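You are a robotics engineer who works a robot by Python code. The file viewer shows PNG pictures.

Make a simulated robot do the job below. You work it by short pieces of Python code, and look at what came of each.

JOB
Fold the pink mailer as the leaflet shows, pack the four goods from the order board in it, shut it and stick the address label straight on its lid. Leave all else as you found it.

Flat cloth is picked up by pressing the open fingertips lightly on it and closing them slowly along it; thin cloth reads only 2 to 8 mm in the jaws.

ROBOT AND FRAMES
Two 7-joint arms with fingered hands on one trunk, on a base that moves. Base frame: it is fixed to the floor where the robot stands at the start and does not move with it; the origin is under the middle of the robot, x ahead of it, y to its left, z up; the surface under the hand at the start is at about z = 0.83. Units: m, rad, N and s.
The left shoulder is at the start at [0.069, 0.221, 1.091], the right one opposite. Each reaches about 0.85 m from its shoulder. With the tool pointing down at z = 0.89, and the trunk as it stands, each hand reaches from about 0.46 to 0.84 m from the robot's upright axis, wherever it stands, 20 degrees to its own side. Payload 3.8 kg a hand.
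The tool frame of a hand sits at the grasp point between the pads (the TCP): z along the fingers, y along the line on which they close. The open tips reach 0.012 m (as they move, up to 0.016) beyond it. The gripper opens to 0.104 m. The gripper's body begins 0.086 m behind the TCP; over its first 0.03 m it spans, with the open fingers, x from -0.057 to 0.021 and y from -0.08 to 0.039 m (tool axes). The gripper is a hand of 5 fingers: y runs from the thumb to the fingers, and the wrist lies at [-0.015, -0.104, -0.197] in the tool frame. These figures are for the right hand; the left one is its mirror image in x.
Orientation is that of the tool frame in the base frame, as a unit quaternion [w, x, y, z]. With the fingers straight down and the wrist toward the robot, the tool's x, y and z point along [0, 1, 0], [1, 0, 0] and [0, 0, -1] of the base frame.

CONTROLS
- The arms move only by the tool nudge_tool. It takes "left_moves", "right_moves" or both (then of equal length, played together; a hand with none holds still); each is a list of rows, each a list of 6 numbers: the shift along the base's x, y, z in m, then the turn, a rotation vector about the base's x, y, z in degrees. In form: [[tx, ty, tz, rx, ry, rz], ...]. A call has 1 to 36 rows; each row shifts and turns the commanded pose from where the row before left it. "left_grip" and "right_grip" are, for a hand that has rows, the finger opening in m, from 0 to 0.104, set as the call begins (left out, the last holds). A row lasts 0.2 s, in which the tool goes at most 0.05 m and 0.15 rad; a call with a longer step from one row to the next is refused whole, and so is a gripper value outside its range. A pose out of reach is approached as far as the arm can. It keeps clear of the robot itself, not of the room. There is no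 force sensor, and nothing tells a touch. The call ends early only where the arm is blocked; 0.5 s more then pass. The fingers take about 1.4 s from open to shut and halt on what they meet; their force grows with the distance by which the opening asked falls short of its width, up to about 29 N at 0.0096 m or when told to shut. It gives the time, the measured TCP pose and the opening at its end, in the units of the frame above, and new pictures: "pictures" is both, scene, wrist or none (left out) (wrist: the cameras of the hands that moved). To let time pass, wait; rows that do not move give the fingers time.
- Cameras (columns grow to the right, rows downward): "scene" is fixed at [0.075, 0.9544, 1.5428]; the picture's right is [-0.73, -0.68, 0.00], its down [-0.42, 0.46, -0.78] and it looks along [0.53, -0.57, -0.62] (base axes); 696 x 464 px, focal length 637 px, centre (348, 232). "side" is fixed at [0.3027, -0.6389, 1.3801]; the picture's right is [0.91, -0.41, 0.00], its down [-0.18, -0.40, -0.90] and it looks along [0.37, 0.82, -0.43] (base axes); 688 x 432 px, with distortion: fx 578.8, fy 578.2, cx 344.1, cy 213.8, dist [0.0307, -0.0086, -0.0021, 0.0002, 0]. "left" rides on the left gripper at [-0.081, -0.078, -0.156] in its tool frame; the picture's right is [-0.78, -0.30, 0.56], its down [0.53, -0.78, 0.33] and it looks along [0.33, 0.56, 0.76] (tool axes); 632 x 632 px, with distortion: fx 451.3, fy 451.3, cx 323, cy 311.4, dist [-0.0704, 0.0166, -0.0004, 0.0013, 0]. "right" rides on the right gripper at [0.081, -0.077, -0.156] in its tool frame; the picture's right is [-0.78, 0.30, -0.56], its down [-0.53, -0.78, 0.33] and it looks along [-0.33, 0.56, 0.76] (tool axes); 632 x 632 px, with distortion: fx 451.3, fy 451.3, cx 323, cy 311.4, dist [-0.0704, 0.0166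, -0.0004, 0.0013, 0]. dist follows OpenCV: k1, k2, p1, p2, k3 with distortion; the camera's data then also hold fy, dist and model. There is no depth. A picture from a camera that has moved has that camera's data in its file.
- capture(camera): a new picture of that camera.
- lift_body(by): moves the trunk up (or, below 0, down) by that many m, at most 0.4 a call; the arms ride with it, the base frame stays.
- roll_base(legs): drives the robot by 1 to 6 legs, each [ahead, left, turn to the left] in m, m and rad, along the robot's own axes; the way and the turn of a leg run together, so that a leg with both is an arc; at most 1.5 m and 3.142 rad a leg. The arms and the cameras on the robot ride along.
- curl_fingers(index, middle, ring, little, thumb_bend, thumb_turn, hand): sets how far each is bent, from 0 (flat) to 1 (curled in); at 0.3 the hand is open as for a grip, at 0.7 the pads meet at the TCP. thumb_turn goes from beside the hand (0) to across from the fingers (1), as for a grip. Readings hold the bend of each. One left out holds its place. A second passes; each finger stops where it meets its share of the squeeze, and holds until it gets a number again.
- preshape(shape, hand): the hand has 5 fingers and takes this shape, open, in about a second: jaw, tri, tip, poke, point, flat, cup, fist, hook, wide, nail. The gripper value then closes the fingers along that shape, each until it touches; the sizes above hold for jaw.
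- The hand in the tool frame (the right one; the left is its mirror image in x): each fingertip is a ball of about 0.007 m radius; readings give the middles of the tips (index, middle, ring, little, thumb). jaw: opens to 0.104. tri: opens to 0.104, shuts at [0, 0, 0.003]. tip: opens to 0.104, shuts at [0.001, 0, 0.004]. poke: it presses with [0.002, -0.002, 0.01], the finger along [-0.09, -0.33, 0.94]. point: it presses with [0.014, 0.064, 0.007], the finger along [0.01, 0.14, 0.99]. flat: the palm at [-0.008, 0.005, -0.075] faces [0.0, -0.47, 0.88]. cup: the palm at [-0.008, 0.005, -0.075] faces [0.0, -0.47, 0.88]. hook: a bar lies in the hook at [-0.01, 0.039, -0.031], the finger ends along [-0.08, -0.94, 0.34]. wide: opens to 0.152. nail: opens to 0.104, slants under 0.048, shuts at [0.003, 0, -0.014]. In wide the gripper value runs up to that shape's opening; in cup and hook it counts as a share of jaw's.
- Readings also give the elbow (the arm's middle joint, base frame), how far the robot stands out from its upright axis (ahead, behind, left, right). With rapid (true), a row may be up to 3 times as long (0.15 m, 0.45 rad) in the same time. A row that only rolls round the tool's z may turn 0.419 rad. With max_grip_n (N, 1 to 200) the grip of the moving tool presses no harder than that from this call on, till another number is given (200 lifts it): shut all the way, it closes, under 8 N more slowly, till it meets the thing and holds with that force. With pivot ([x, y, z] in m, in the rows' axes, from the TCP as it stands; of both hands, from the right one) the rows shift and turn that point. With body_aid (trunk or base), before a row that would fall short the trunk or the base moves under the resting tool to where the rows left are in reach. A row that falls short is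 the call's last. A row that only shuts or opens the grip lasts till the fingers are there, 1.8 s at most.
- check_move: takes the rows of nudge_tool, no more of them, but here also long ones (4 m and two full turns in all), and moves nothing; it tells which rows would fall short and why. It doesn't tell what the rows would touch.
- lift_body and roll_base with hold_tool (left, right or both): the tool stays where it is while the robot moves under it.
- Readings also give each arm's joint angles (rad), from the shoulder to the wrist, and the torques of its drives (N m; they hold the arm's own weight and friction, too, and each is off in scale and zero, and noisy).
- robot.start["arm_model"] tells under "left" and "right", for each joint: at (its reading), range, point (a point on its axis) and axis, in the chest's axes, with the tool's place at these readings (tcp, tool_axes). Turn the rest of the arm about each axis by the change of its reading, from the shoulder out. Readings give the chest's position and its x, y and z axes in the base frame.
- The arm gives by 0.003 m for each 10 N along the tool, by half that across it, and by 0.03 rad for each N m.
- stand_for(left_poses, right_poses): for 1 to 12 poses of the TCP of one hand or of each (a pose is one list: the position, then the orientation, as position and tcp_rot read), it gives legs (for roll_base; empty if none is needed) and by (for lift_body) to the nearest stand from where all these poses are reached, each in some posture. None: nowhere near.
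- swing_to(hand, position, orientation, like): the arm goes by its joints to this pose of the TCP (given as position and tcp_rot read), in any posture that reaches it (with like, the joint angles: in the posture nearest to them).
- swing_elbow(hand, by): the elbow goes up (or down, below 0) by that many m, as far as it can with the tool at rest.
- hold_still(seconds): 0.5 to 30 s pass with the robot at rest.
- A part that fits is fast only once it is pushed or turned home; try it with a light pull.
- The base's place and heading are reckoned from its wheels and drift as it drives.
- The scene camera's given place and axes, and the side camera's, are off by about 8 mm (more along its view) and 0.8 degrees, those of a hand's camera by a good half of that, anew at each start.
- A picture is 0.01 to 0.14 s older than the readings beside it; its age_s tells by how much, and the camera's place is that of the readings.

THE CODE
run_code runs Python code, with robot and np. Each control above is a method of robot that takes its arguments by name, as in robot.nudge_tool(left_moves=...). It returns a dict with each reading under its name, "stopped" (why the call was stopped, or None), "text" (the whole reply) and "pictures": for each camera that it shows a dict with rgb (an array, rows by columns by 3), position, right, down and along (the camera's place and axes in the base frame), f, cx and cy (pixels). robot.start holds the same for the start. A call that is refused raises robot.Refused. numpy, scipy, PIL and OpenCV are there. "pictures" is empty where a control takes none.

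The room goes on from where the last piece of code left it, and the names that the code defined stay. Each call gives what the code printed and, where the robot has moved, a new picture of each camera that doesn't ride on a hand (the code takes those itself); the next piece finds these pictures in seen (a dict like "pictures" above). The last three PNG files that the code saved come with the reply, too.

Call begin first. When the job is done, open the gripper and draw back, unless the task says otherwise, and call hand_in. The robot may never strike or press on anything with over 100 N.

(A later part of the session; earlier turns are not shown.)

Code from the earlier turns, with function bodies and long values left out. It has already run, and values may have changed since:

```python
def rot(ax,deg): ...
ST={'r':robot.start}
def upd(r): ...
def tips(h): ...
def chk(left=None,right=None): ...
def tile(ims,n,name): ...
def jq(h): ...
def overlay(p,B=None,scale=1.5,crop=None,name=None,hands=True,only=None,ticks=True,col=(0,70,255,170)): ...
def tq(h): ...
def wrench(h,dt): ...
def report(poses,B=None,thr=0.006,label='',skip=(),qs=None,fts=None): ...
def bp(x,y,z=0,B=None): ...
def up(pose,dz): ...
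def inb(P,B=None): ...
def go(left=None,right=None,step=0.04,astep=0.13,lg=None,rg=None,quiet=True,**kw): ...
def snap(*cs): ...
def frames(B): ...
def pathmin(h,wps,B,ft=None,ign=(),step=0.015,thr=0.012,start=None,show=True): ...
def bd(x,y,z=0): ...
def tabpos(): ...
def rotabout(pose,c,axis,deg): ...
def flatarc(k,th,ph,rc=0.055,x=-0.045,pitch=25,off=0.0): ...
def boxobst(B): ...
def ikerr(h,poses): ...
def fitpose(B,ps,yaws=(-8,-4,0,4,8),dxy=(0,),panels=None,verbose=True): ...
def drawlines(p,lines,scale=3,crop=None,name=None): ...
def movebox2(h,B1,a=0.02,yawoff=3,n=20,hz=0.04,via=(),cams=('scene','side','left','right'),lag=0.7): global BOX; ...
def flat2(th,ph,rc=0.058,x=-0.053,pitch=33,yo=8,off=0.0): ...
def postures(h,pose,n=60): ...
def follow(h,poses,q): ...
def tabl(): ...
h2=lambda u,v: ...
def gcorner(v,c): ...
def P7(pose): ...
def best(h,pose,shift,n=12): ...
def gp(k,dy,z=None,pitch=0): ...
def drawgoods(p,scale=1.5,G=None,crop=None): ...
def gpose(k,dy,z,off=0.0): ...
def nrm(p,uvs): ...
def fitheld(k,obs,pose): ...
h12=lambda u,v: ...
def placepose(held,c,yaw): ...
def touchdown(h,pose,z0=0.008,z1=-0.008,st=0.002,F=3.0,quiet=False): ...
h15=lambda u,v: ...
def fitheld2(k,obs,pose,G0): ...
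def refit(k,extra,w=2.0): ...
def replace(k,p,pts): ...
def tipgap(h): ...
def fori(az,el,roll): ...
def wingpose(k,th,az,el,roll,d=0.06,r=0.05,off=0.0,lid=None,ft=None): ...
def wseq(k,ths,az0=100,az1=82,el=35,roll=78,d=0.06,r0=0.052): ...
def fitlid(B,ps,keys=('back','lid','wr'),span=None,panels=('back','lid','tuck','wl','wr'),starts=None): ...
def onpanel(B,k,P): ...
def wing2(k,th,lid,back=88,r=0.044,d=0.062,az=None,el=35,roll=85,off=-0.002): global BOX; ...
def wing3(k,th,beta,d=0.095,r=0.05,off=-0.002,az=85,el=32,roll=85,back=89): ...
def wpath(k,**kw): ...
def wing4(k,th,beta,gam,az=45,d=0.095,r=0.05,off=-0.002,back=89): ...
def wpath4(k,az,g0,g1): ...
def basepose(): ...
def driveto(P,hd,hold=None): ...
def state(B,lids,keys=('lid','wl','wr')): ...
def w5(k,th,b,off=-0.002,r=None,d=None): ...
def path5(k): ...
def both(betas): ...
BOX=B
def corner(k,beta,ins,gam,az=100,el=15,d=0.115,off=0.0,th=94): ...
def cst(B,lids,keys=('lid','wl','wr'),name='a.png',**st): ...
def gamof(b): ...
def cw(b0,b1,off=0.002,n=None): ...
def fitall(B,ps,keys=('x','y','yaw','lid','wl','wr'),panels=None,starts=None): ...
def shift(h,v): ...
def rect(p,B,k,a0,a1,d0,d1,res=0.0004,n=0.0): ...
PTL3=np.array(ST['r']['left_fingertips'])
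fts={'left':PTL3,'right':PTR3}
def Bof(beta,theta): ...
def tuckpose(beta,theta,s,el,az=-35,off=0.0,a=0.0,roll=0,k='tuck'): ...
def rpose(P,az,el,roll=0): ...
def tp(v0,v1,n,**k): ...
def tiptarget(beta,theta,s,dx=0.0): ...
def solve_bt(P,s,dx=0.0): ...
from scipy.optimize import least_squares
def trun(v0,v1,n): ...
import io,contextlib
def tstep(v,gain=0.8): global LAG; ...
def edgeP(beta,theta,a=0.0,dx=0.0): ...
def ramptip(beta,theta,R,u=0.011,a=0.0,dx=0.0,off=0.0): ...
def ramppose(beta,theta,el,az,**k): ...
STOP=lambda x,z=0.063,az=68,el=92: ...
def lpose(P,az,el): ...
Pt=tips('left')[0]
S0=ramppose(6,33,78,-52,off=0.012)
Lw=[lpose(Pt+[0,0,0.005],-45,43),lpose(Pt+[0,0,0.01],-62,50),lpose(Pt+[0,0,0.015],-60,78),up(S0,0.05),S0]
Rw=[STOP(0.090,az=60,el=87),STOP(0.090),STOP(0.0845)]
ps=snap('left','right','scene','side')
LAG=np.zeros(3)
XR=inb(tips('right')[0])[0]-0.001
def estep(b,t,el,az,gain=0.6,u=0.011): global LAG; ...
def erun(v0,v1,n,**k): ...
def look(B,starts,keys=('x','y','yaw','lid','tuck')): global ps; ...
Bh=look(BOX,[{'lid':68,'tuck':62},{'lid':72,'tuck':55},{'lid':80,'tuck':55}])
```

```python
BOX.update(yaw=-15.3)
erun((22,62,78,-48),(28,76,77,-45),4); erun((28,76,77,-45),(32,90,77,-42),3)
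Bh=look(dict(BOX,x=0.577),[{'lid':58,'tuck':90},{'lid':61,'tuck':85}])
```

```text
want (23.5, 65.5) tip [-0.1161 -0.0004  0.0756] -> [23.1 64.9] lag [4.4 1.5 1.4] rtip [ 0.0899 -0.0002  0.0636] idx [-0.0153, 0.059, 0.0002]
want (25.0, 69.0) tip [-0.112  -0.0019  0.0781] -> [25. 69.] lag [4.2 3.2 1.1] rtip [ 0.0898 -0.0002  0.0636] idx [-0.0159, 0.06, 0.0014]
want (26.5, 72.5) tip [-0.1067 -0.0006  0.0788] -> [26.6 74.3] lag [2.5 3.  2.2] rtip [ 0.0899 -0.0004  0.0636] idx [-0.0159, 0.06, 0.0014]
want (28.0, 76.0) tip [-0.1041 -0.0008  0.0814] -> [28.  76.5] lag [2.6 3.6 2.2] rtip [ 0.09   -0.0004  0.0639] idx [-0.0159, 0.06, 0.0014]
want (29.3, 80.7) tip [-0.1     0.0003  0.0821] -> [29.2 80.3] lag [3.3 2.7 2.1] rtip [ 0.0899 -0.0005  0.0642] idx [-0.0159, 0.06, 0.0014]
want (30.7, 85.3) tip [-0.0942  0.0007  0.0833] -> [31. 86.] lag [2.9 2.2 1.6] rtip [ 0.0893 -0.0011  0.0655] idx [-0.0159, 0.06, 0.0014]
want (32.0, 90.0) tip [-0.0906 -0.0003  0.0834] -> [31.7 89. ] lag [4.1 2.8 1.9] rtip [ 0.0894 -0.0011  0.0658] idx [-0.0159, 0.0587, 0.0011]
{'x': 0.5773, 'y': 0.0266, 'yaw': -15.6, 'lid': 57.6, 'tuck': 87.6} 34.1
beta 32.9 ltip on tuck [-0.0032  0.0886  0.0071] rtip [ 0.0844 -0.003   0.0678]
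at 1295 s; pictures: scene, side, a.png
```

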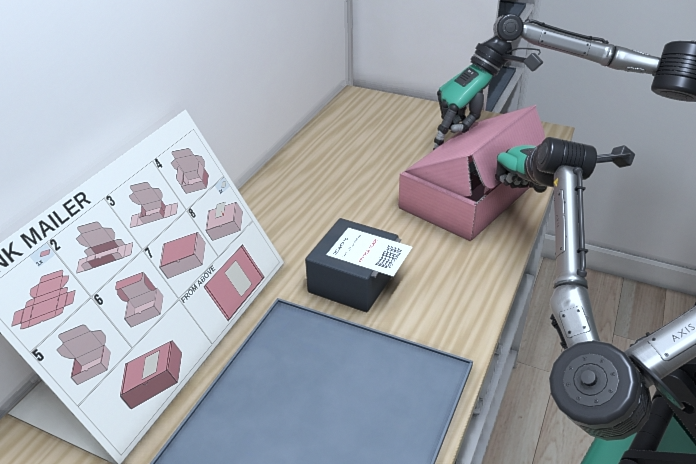

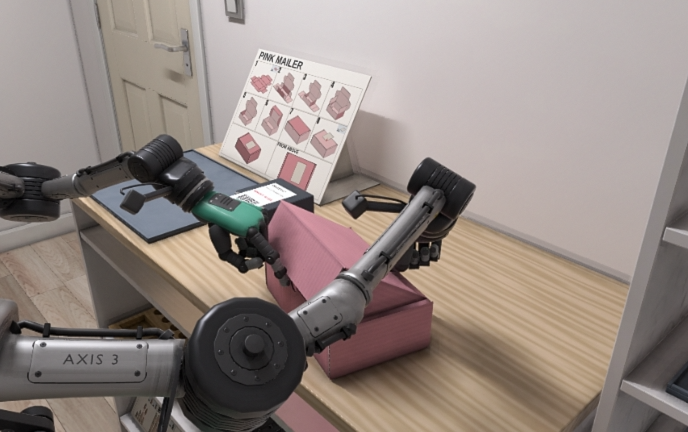

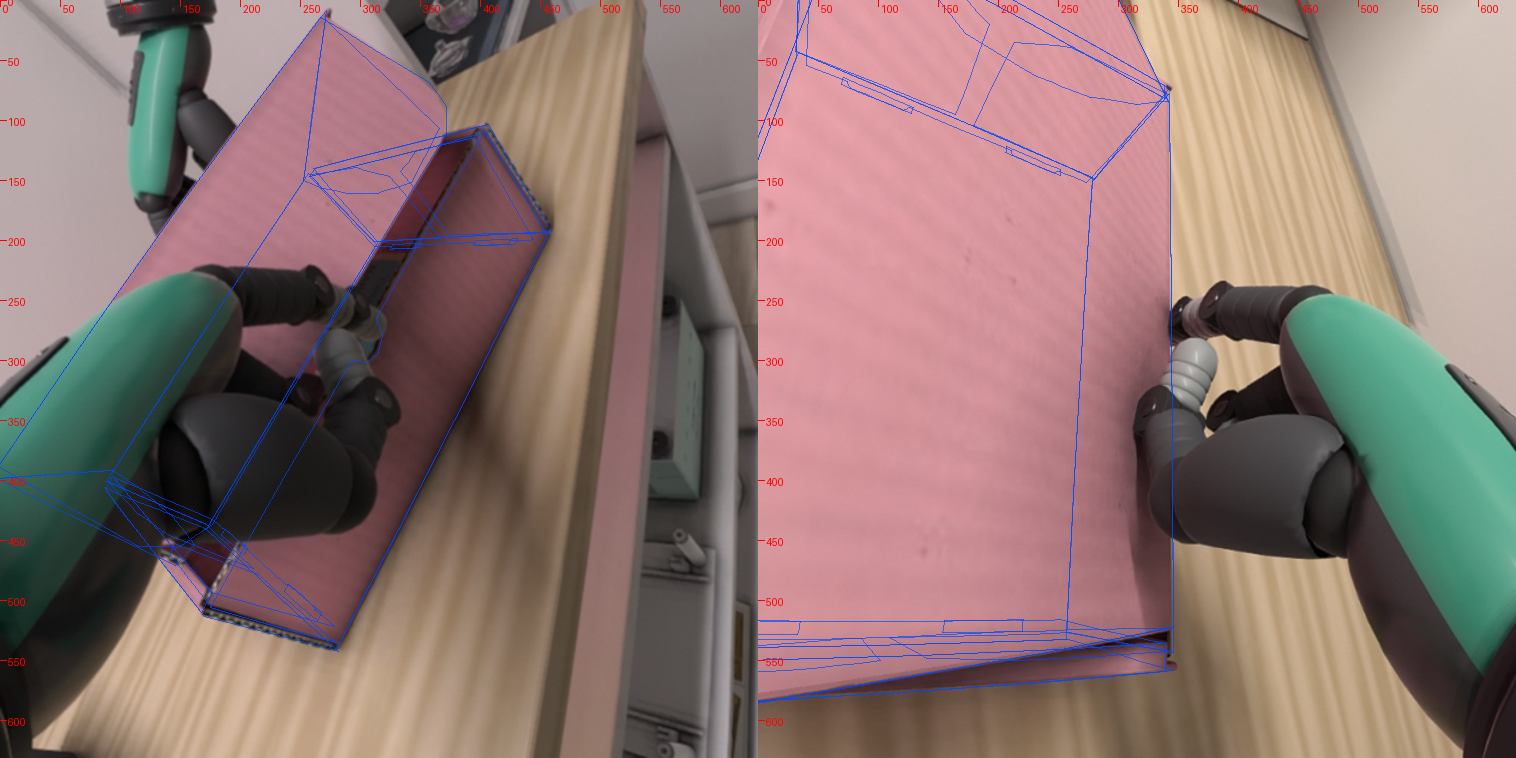

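```python
erun((32,90,77,-42),(32,99,76,-39),3,u=0.012); erun((32,99,76,-39),(31.5,106,75,-37),2,u=0.012)
Bh=look(dict(BOX,x=0.577),[{'lid':58,'tuck':104},{'lid':56,'tuck':100}]); print(jq('left'))
```

```text
want (32.0, 93.0) tip [-0.0835 -0.001   0.0798] -> [32.2 95. ] lag [1.3 3.6 2.6] rtip [ 0.0894 -0.0011  0.0658] idx [-0.016, 0.0601, 0.0013]
want (32.0, 96.0) tip [-0.0835 -0.0001  0.0798] -> [32.1 95. ] lag [3.4 3.1 1.3] rtip [ 0.0893 -0.001   0.0658] idx [-0.016, 0.0601, 0.0013]
want (32.0, 99.0) tip [-0.0779  0.0003  0.0784] -> [32.6 99.7] lag [1.9 2.7 0.5] rtip [ 0.0893 -0.0009  0.0659] idx [-0.0147, 0.0598, 0.0007]
want (31.8, 102.5) tip [-0.0731  0.0002  0.0758] -> [ 32.3 103.9] lag [0.8 2.7 0.1] rtip [ 0.0891 -0.0009  0.0658] idx [-0.0153, 0.0612, 0.0009]
want (31.5, 106.0) tip [-0.0697 -0.0004  0.0727] -> [ 31.5 106.7] lag [0.5 3.2 0.6] rtip [ 0.0891 -0.0009  0.0657] idx [-0.0153, 0.0612, 0.0009]
{'x': 0.5765, 'y': 0.027, 'yaw': -15.9, 'lid': 58.1, 'tuck': 106.5} 35.4
beta 32.4 ltip on tuck [-0.0038  0.089   0.0016] rtip [ 0.085  -0.0026  0.0677]
[ 0.677  0.771 -0.688  2.25   0.693 -1.108  0.368]
at 1298 s; pictures: scene, side, a.png
```

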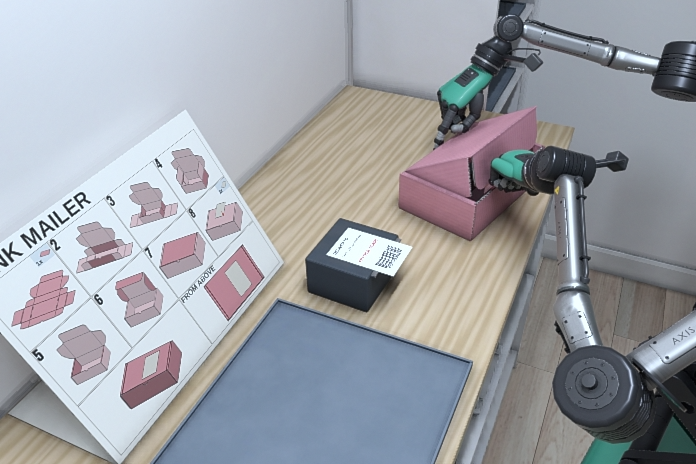

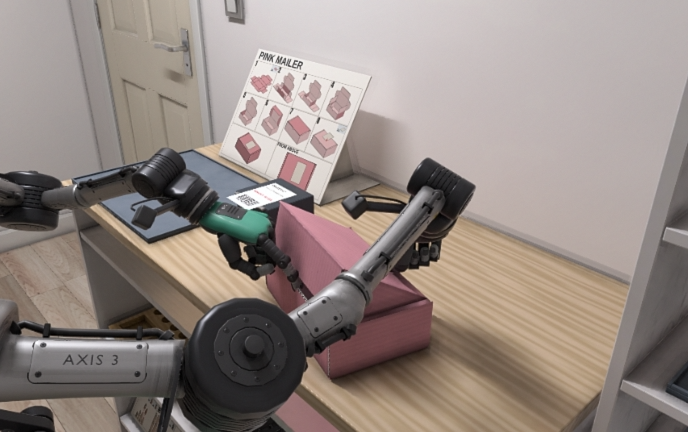

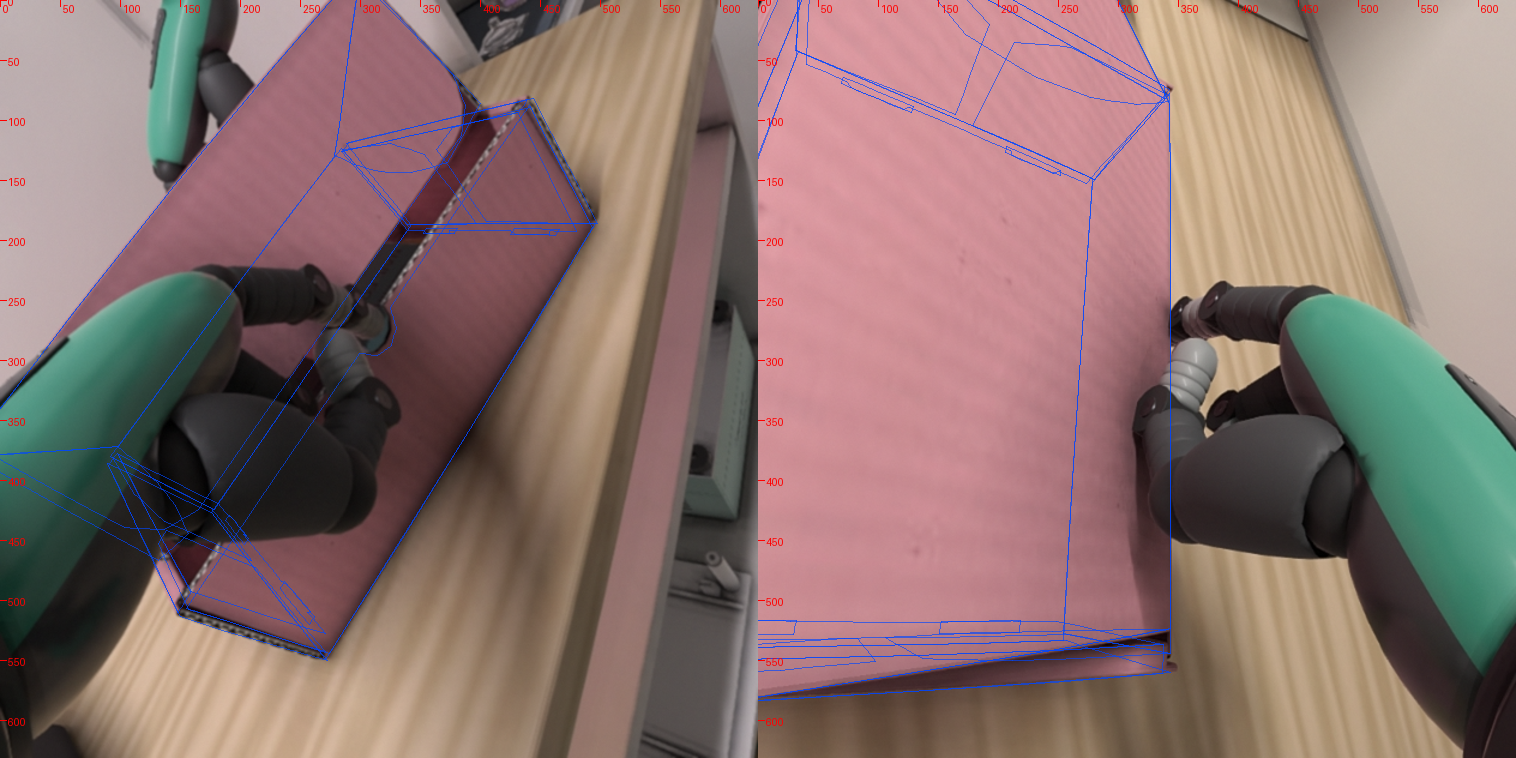

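```python
erun((31.5,106,75,-37),(32,96,76,-40),3,u=0.012)
erun((32,96,76,-40),(31,60,77,-47),6,u=0.013)
go(left=[shift('left',-0.012*bd(1,0,0)+0.0*bd(0,1,0))],step=0.006)
Bh=look(dict(BOX,x=0.576),[{'lid':59,'tuck':66},{'lid':61,'tuck':72}]); print(jq('left'))
```

```text
want (31.7, 102.7) tip [-0.0739 -0.0014  0.0741] -> [ 31.6 103.3] lag [0.1 4.4 1. ] rtip [ 0.0892 -0.0008  0.0657] idx [-0.0153, 0.0612, 0.0009]
want (31.8, 99.3) tip [-0.0774 -0.      0.0755] -> [ 31.6 100.4] lag [-0.8  3.   1.9] rtip [ 0.0892 -0.0008  0.0657] idx [-0.0153, 0.0612, 0.0009]
want (32.0, 96.0) tip [-0.0836 -0.0006  0.0782] -> [31.6 95.1] lag [0.8 3.6 2. ] rtip [ 0.0892 -0.0008  0.0658] idx [-0.0153, 0.0612, 0.0009]
want (31.8, 90.0) tip [-0.0869 -0.0002  0.0824] -> [32.7 91.7] lag [-1.7  3.2  0.4] rtip [ 0.0892 -0.0008  0.0658] idx [-0.0142, 0.062, 0.0007]
want (31.7, 84.0) tip [-0.0961  0.0001  0.088 ] -> [32.4 83. ] lag [-0.1  2.9 -2.2] rtip [ 0.0891 -0.0007  0.0657] idx [-0.0143, 0.0621, -0.0004]
want (31.5, 78.0) tip [-0.1017  0.0016  0.0887] -> [31.3 77.8] lag [-0.   1.4 -0.3] rtip [ 0.089  -0.0007  0.0655] idx [-0.0143, 0.0621, -0.0004]
want (31.3, 72.0) tip [-0.1061  0.0003  0.094 ] -> [31.5 72.8] lag [-1.   1.8 -0.3] rtip [ 0.089  -0.0007  0.0655] idx [-0.0143, 0.0621, -0.0004]
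want (31.2, 66.0) tip [-0.111  -0.001   0.1003] -> [31.6 66.9] lag [-1.3  2.9 -1.1] rtip [ 0.0887 -0.0006  0.0653] idx [-0.0143, 0.0621, -0.0004]
want (31.0, 60.0) tip [-0.1176 -0.0004  0.1052] -> [30.4 58.5] lag [ 0.3  2.9 -0.5] rtip [ 0.0887 -0.0006  0.0652] idx [-0.0143, 0.0621, -0.0004]
{'x': 0.5757, 'y': 0.0274, 'yaw': -15.9, 'lid': 59.2, 'tuck': 73.5} 35.2
beta 31.3 ltip on tuck [-0.0039  0.0935 -0.0155] rtip [ 0.0842 -0.0008  0.0663]
[ 0.689  0.897 -0.609  2.388  0.953 -1.14   0.258]
at 1305 s; pictures: scene, side, a.png
```

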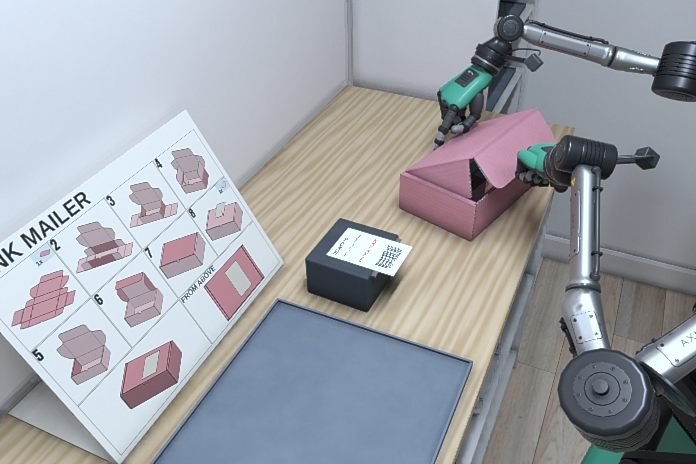

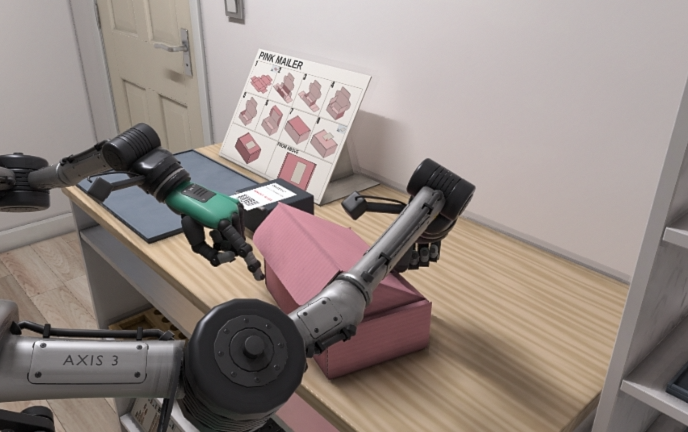

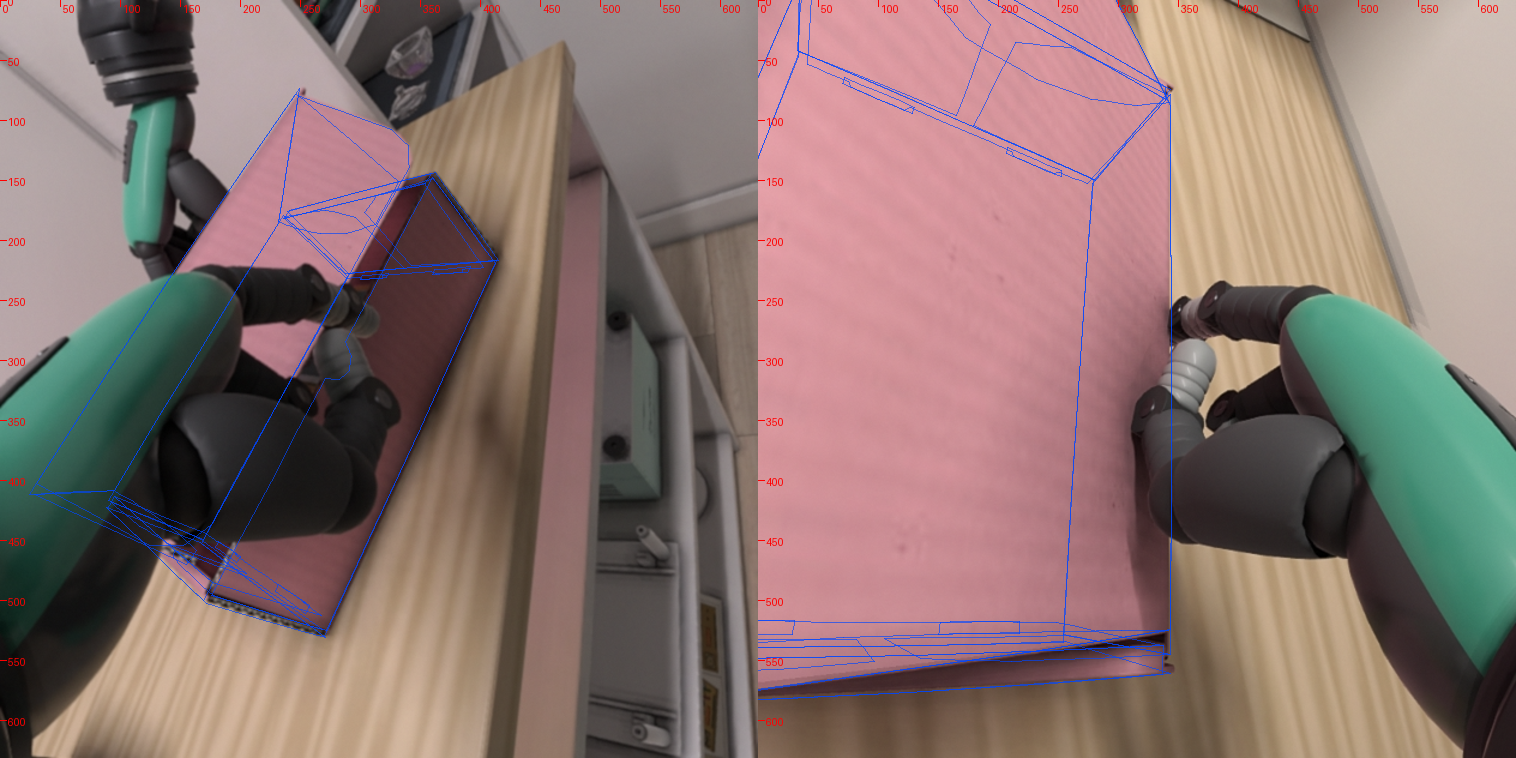

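```python
BOX.update(yaw=-15.9,y=0.028,lid=59.2,tuck=73.5)
XR=inb(tips('right')[0])[0]-0.0045
def tstep(v,gain=0.6):
    global LAG
    b,t,s,el,az=map(float,v); dx=max(0,inb(tips('right')[0])[0]-XR)
    Rb=rot('z',BOX['yaw']); l=LAG@Rb; l[1]=np.clip(l[1],-0.003,0.003); l[2]=np.clip(l[2],-0.007,0.004)
    P=tiptarget(b,t,s,dx); R=fori(az,el,0); C=P+Rb@l
    with contextlib.redirect_stdout(io.StringIO()): go(left=[(C-R@PTL3[0],R)],step=0.006)
    T_=tips('left')[0]; lag=np.clip(C-T_,-0.012,0.012); LAG=(1-gain)*LAG+gain*lag
    dx=max(0,inb(tips('right')[0])[0]-XR)
    print('want',(round(b,1),round(t,1)),'tip',np.round(inb(T_),4),'->',solve_bt(T_,s,dx),'lag',np.round(lag@Rb*1000,1),'rtip',np.round(inb(tips('right')[0]),4))
Bn=dict(BOX,x=0.5757,z=BOX['z']-0.002)
Pc=tiptarget(31.3,73.5,0.046,0.0045); nrm=frames(Bn)['tuck'].n
Lw=[shift('left',[0,0,0.03]),lpose(Pc-0.02*nrm,-48,62),lpose(Pc-0.006*nrm,-42,55)]
pathmin('left',Lw,Bn,PTL3,thr=0.012); print(chk(left=Lw+[lpose(tiptarget(31,90,0.046,0.004),-37,52),lpose(tiptarget(30,105,0.045,0.004),-32,50),lpose(tiptarget(19,104,0.045,0.004),-30,50)])[:200])
for b,t,az,el in((31,90,-37,52),(30,105,-32,50),(19,104,-30,50)): report({'left':lpose(tiptarget(b,t,0.045,0.004),az,el)},dict(Bof(b,t),x=0.5757,z=BOX['z']-0.0025),fts=fts,thr=0.008)
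```

```text
left 7 steps; {'tuck': '7 indextip @6'}
every row is in reach
left fingertips at the last pose, as now bent (base frame): [[0.532, 0.05, 0.917], [0.463, 0.112, 0.916], [0.465, 0.129, 0.919], [0.469, 0.141, 0.922], [0.487, 0.07, 0.92]]
 L/tuck:index 7,indextip 1
 L/tuck:index 6,indextip 1
 L/front:index 8,indextip 5 | L/tuck:index 5,indextip 1
at 1305 s; pictures: scene, side
```

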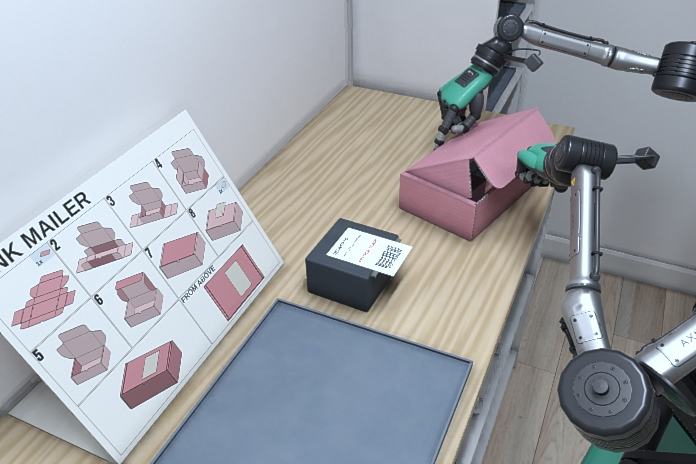

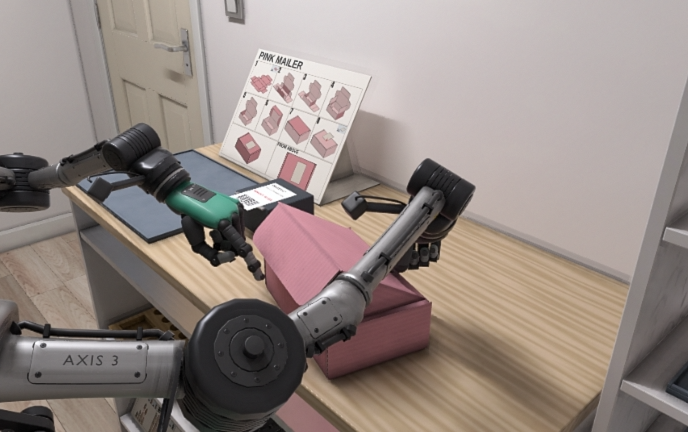

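```python
go(left=Lw,step=0.015,astep=0.08); LAG=np.zeros(3)
tstep((31.3,74,0.046,55,-42))
trun((31.3,74,0.046,55,-42),(31,90,0.0455,52,-37),4); trun((31,90,0.0455,52,-37),(30,104,0.045,50,-32),4)
Bh=look(dict(BOX,x=0.576),[{'lid':60,'tuck':103},{'lid':63,'tuck':98}]); print(jq('left'))
```

```text
want (31.3, 74.0) tip [-0.087  -0.0021  0.1301] -> [31.6 76.4] lag [-1.4  2.1  0.7] rtip [ 0.0874 -0.0001  0.0649]
want (31.2, 78.0) tip [-0.0864 -0.0012  0.1297] -> [31.7 77.4] lag [-0.9  2.5 -1.3] rtip [ 0.0873 -0.0002  0.0648]
want (31.1, 82.0) tip [-0.0867 -0.0041  0.1262] -> [30.8 78.7] lag [ 1.3  6.1 -1.5] rtip [ 0.0872 -0.0002  0.0649]
want (31.1, 86.0) tip [-0.0823 -0.0036  0.1231] -> [31.2 86.1] lag [ 0.3  6.6 -1.5] rtip [ 0.0872 -0.0003  0.0649]
want (31.0, 90.0) tip [-0.0818 -0.002   0.1196] -> [30.4 88.2] lag [ 2.   5.  -0.5] rtip [ 0.0871 -0.0002  0.065 ]
want (30.8, 93.5) tip [-0.0778 -0.0007  0.1177] -> [30.7 94. ] lag [ 1.   3.7 -0.6] rtip [ 0.0871 -0.0002  0.065 ]
want (30.5, 97.0) tip [-0.0777 -0.0026  0.116 ] -> [30.  93.4] lag [ 2.8  5.6 -0.9] rtip [ 0.0881 -0.001   0.0641]
want (30.2, 100.5) tip [-0.0743 -0.0013  0.115 ] -> [30.3 98.1] lag [ 3.7  4.3 -2.1] rtip [ 0.0882 -0.001   0.0641]
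want (30.0, 104.0) tip [-0.0687 -0.0007  0.1126] -> [ 30.5 105.9] lag [ 1.4  3.7 -2.3] rtip [ 0.0881 -0.0011  0.0642]
{'x': 0.5755, 'y': 0.0274, 'yaw': -16.1, 'lid': 63.4, 'tuck': 106.5} 39.5
beta 27.1 ltip on tuck [-0.0014  0.0358 -0.0079] rtip [ 0.0845 -0.0012  0.0662]
[ 0.195  0.658 -0.454  2.335  0.291 -0.635  0.335]
at 1313 s; pictures: scene, side, a.png
```

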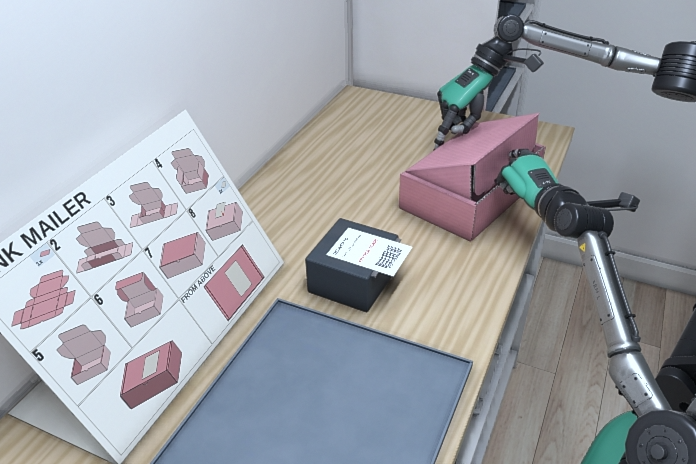

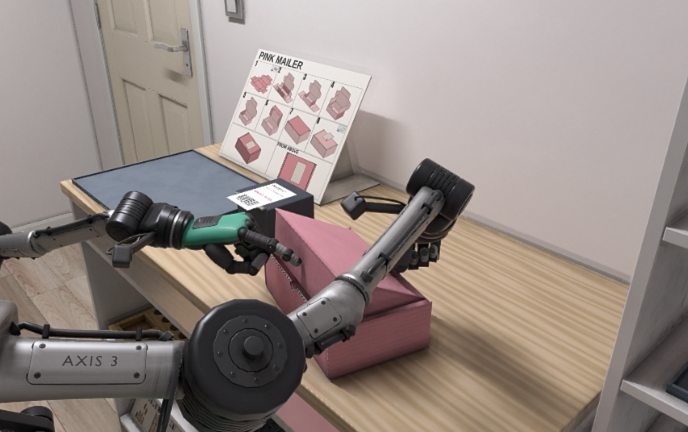

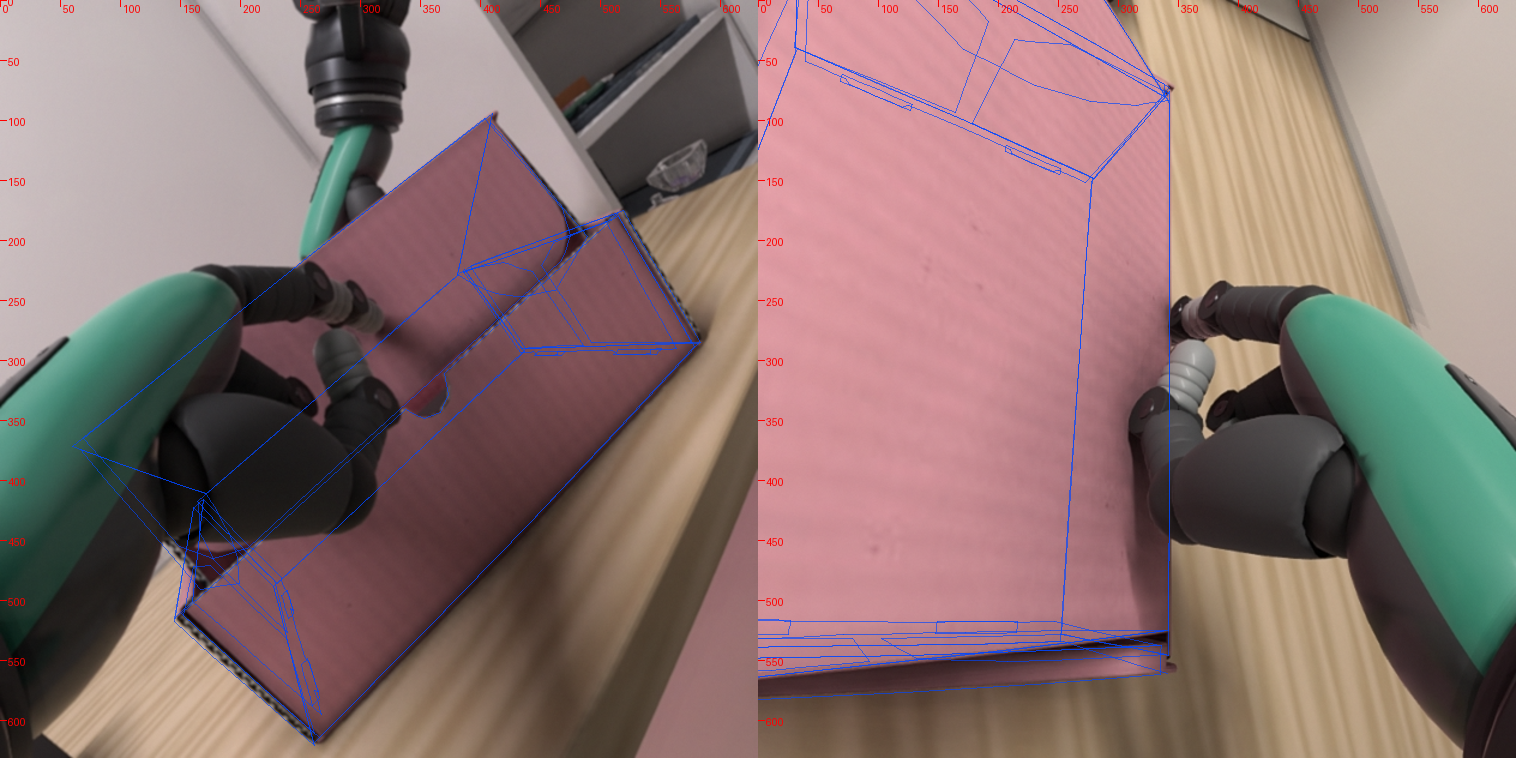

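```python
print(solve_bt(tips('left')[0],0.036,0.0045))
trun((27.2,105,0.036,50,-32),(21,104,0.036,50,-31),4); trun((21,104,0.036,50,-31),(14,100.5,0.036,50,-30),4)
Bh=look(dict(BOX,x=0.576),[{'lid':76,'tuck':100},{'lid':72,'tuck':102},{'lid':66,'tuck':102}]); print(jq('left'))
```

```text
[ 27.2 106.1]
want (25.6, 104.8) tip [-0.0706 -0.0014  0.1086] -> [ 25.6 104.2] lag [ 2.3  4.4 -2. ] rtip [ 0.0882 -0.0011  0.0641]
want (24.1, 104.5) tip [-0.072  -0.0028  0.1038] -> [ 23.7 103.6] lag [ 3.   5.8 -1.2] rtip [ 0.0883 -0.001   0.0641]
want (22.6, 104.2) tip [-0.072  -0.0019  0.1014] -> [ 23.  104.4] lag [ 2.5  4.9 -2.6] rtip [ 0.0881 -0.0011  0.0642]
want (21.0, 104.0) tip [-0.0724 -0.0013  0.0948] -> [ 20.6 105.2] lag [ 1.9  4.3 -0.8] rtip [ 0.0883 -0.001   0.0641]
want (19.2, 103.1) tip [-0.0739 -0.0024  0.091 ] -> [ 19.1 103.2] lag [ 2.1  5.4 -0.8] rtip [ 0.0883 -0.0012  0.0641]
want (17.5, 102.2) tip [-0.0742 -0.001   0.0871] -> [ 17.7 103.3] lag [ 1.4  4.  -1.3] rtip [ 0.0884 -0.0011  0.0641]
want (15.8, 101.4) tip [-0.0756 -0.0016  0.0819] -> [ 15.7 101.5] lag [ 1.6  4.6 -0.9] rtip [ 0.0884 -0.0011  0.064 ]
want (14.0, 100.5) tip [-0.0755 -0.0016  0.077 ] -> [ 13.9 101.9] lag [ 0.8  4.6 -0.6] rtip [ 0.0884 -0.0011  0.064 ]
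{'x': 0.5763, 'y': 0.0271, 'yaw': -16.0, 'lid': 76.6, 'tuck': 103.2} 36.0
beta 13.9 ltip on tuck [-0.0021  0.0362 -0.0091] rtip [ 0.0838 -0.0012  0.066 ]
[ 0.084  0.602 -0.457  2.306  0.169 -0.571  0.337]
at 1318 s; pictures: scene, side, a.png
```

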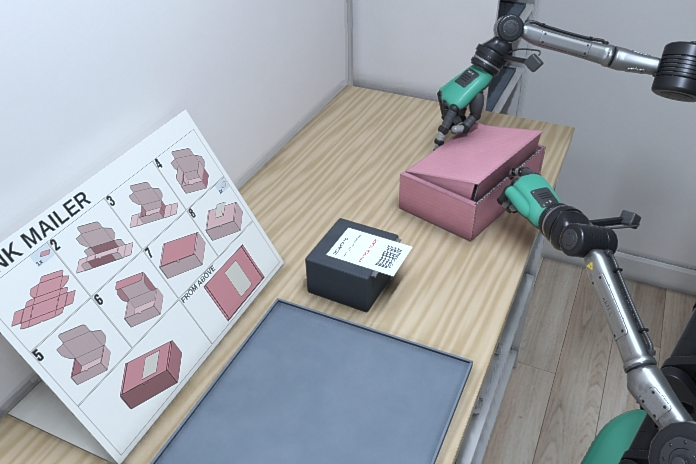

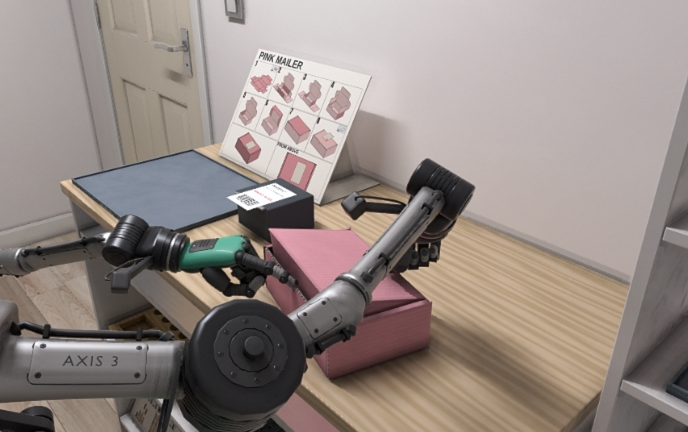

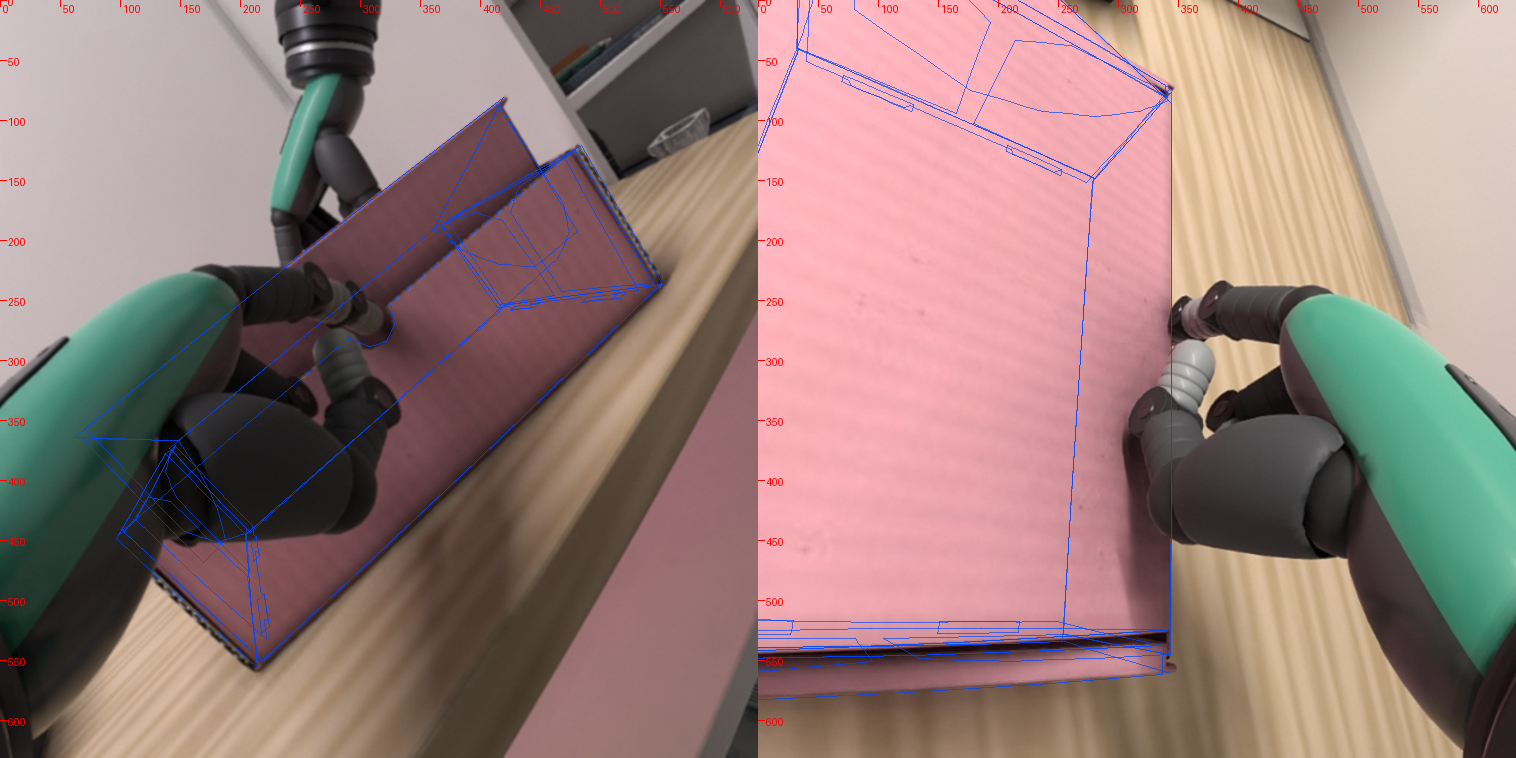

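```python
go(left=[shift('left',-0.012*bd(1,0,0)+np.array([0,0,0.002])),shift('left',-0.025*bd(1,0,0)+np.array([0,0,0.02]))],step=0.005)
go(right=[shift('right',0.008*bd(1,0,0)),shift('right',0.008*bd(1,0,0)+np.array([0,0,0.06]))],step=0.012)
BOX.update(x=0.576,y=0.0272,yaw=-16.0,lid=76.6,tuck=97)
Ph=frames(BOX)['lid'].P(0,0.135,-0.03)
Lw=[lpose(tips('left')[0]+np.array([0,0,0.05]),-38,58),lpose(Ph,-38,70)]
pathmin('left',Lw,BOX,PTL3,thr=0.012); print(chk(left=Lw+[lpose(bp(-0.056,0,0.07),-38,70)])[:100])
go(left=Lw,step=0.02,astep=0.08)
Bh=look(BOX,[{'lid':76,'tuck':97},{'lid':80,'tuck':96}]); print(jq('left'))
```

```text
left 8 steps; {}
every row is in reach
left fingertips at the last pose, as now bent (base frame): [[0.555, 0.051, 0.
{'x': 0.5756, 'y': 0.0282, 'yaw': -16.0, 'lid': 76.6, 'tuck': 97.5} 35.3
beta 13.9 ltip on tuck [-0.0036 -0.0284  0.0249] rtip [ 0.0897 -0.0029  0.127 ]
[ 0.733  0.667 -0.548  2.192  0.798 -1.173  0.243]
at 1323 s; pictures: scene, side, a.png
```

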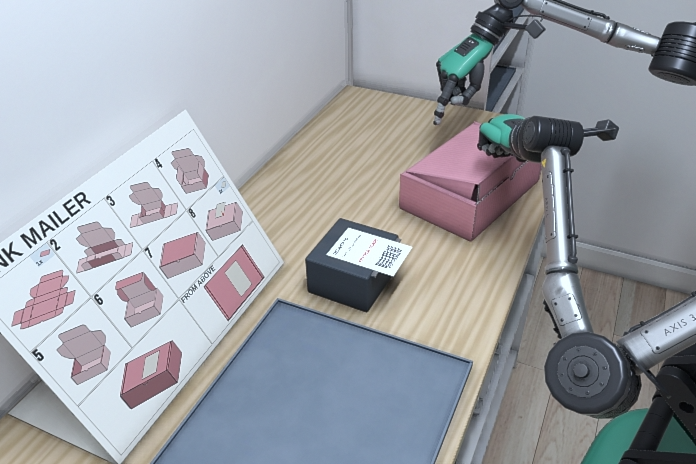

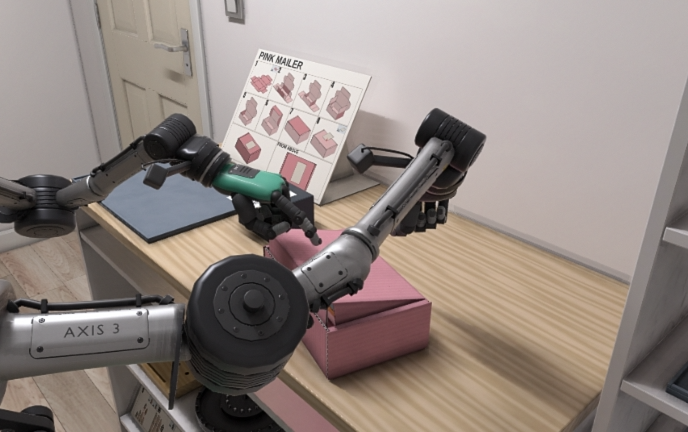

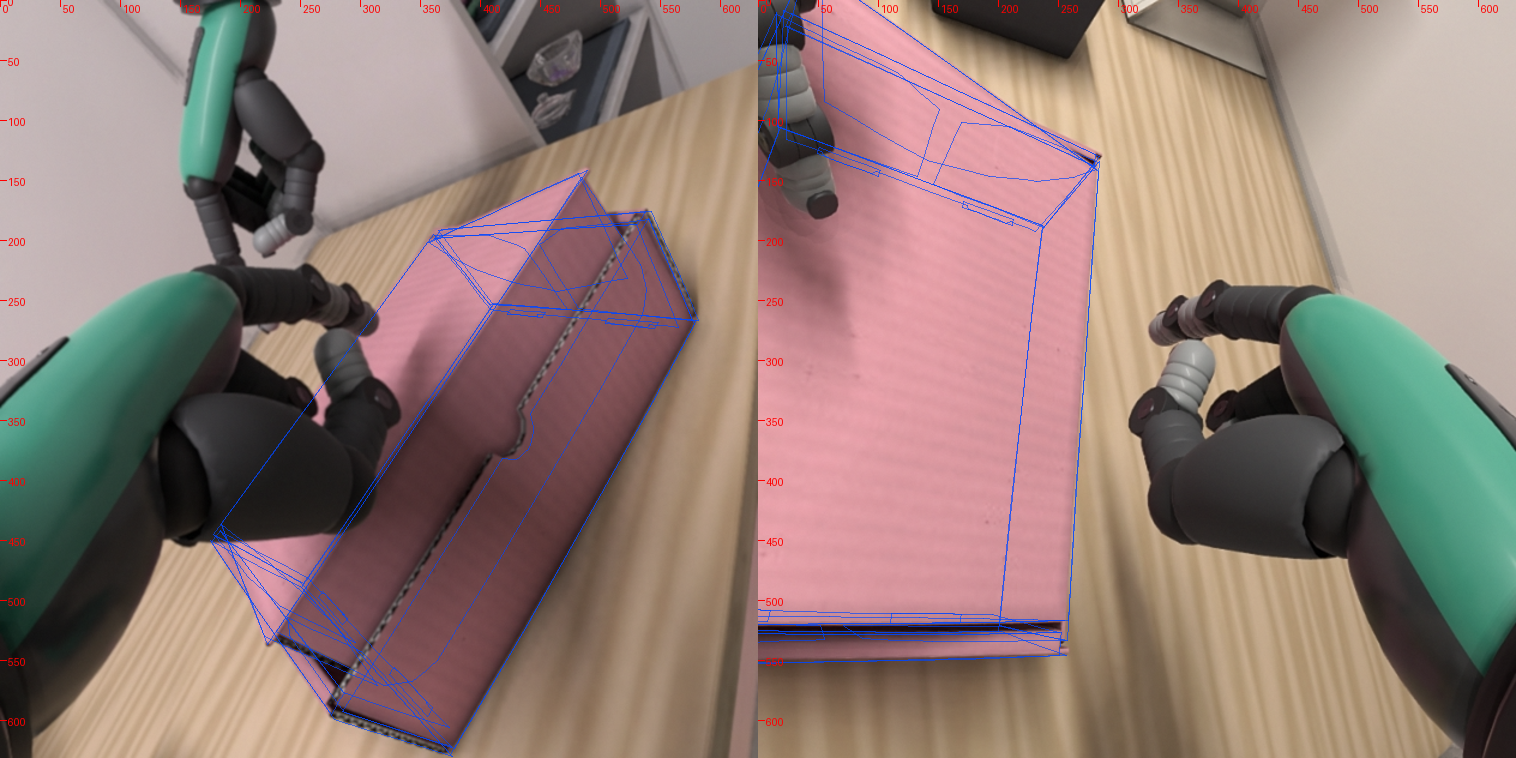

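```python
def lidtip(beta,d=0.138,a=0.0,off=0.0): return frames(Bof(beta,95))['lid'].P(a,d,-0.0085-off)+np.array([0,0,-0.0025])
go(left=[lpose(lidtip(14,off=0.006),-38,72)],step=0.008); t0=tq('left')
for b in (14,12,10,8,6,4,2,0,-1.5,-3,-4.5,-6):
    C=lidtip(b)
    with contextlib.redirect_stdout(io.StringIO()): go(left=[lpose(C,-38,72)],step=0.006)
    T_=tips('left')[0]; f=wrench('left',tq('left')-t0)
    print(b,np.round(inb(T_),4),'lag z %.1f'%((T_-C)[2]*1000),np.round(f,1))
    if (T_-C)[2]>0.014: break
Bh=look(dict(BOX,lid=90,tuck=90),[{'lid':90},{'lid':87}],keys=('x','y','yaw','lid'))
```

```text
14 [-0.0521 -0.0022  0.1172] lag z 0.0 [ 1.6 -1.5 -0.2]
12 [-0.0525 -0.0018  0.1122] lag z -0.3 [ 1.4 -1.1  0.5]
10 [-0.0538 -0.0038  0.1093] lag z 1.5 [1.3 1.1 2. ]
8 [-0.0536 -0.0035  0.1055] lag z 2.3 [ 2.5 -2.   1.8]
6 [-0.0547 -0.0048  0.101 ] lag z 2.6 [ 1.9 -1.8  2.1]
4 [-0.054  -0.0039  0.0951] lag z 1.5 [ 2.8 -3.6  1.8]
2 [-0.0548 -0.0041  0.0911] lag z 2.3 [ 2.1 -2.1  2. ]
0 [-0.0548 -0.0054  0.0869] lag z 2.9 [ 1.8 -1.5  2.9]
-1.5 [-0.0559 -0.0051  0.0823] lag z 2.0 [ 2.1 -1.7  2.3]
-3 [-0.0563 -0.0034  0.0798] lag z 3.1 [ 3.1 -3.4  1.9]
-4.5 [-0.0555 -0.0041  0.0768] lag z 3.7 [ 2.6 -2.4  2.9]
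-6 [-0.0567 -0.0046  0.0765] lag z 7.0 [ 3.1 -2.6  4.7]
{'x': 0.5751, 'y': 0.0285, 'yaw': -16.1, 'lid': 90.4} 36.8
beta 0.1 ltip on tuck [-0.0056 -0.0004  0.0196] rtip [ 0.09   -0.0019  0.1278]
at 1330 s; pictures: scene, side, a.png
```

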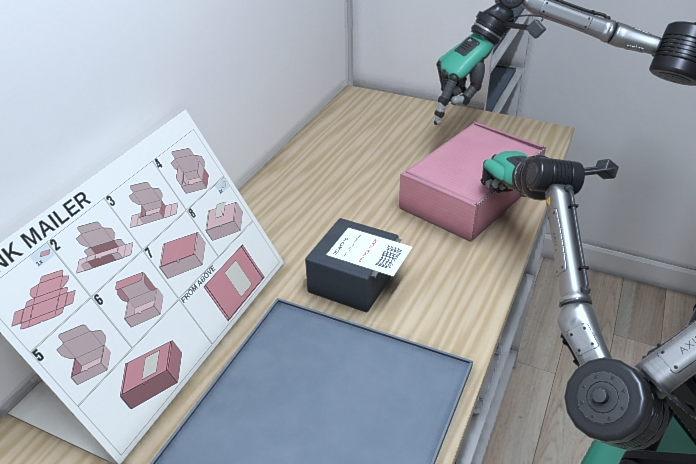

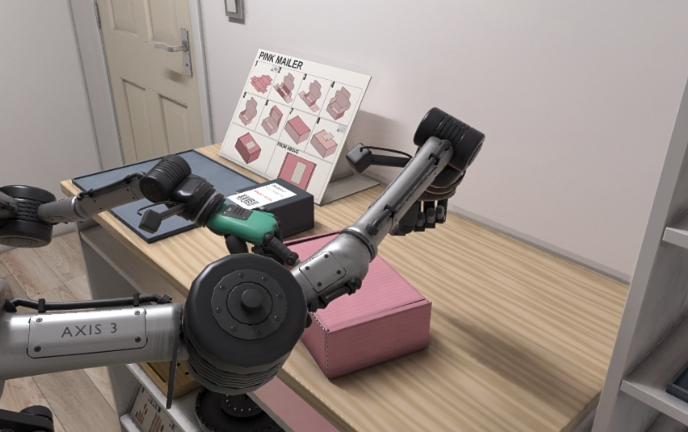

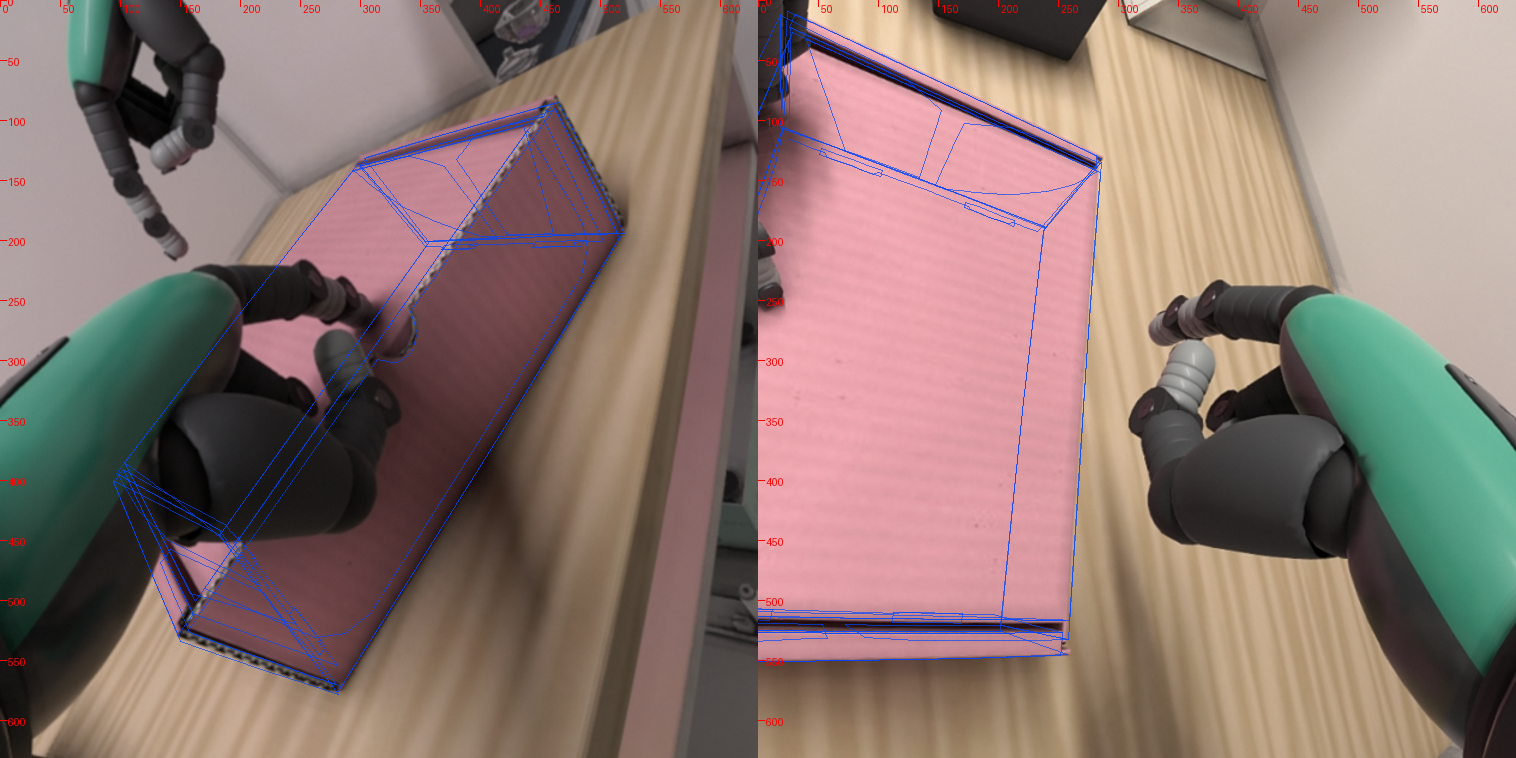

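```python
go(left=[shift('left',[0,0,0.02]),shift('left',[0,0,0.07])],step=0.01)
upd(robot.hold_still(seconds=4))
Bh=look(dict(BOX,lid=91,tuck=90),[{'lid':92},{'lid':90},{'lid':87}],keys=('x','y','yaw','lid','front'))
tile([overlay(ps[0],None,1.4),overlay(ps[2],None,4,(380,90,580,260))],2,'b.png')
```

```text
{'x': 0.5765, 'y': 0.028, 'yaw': -15.9, 'lid': 91.3, 'front': 88.5} 42.0
beta -0.8 ltip on tuck [-0.0037 -0.066   0.0174] rtip [ 0.0891 -0.0021  0.1279]
at 1336 s; pictures: scene, side, a.png, b.png
```

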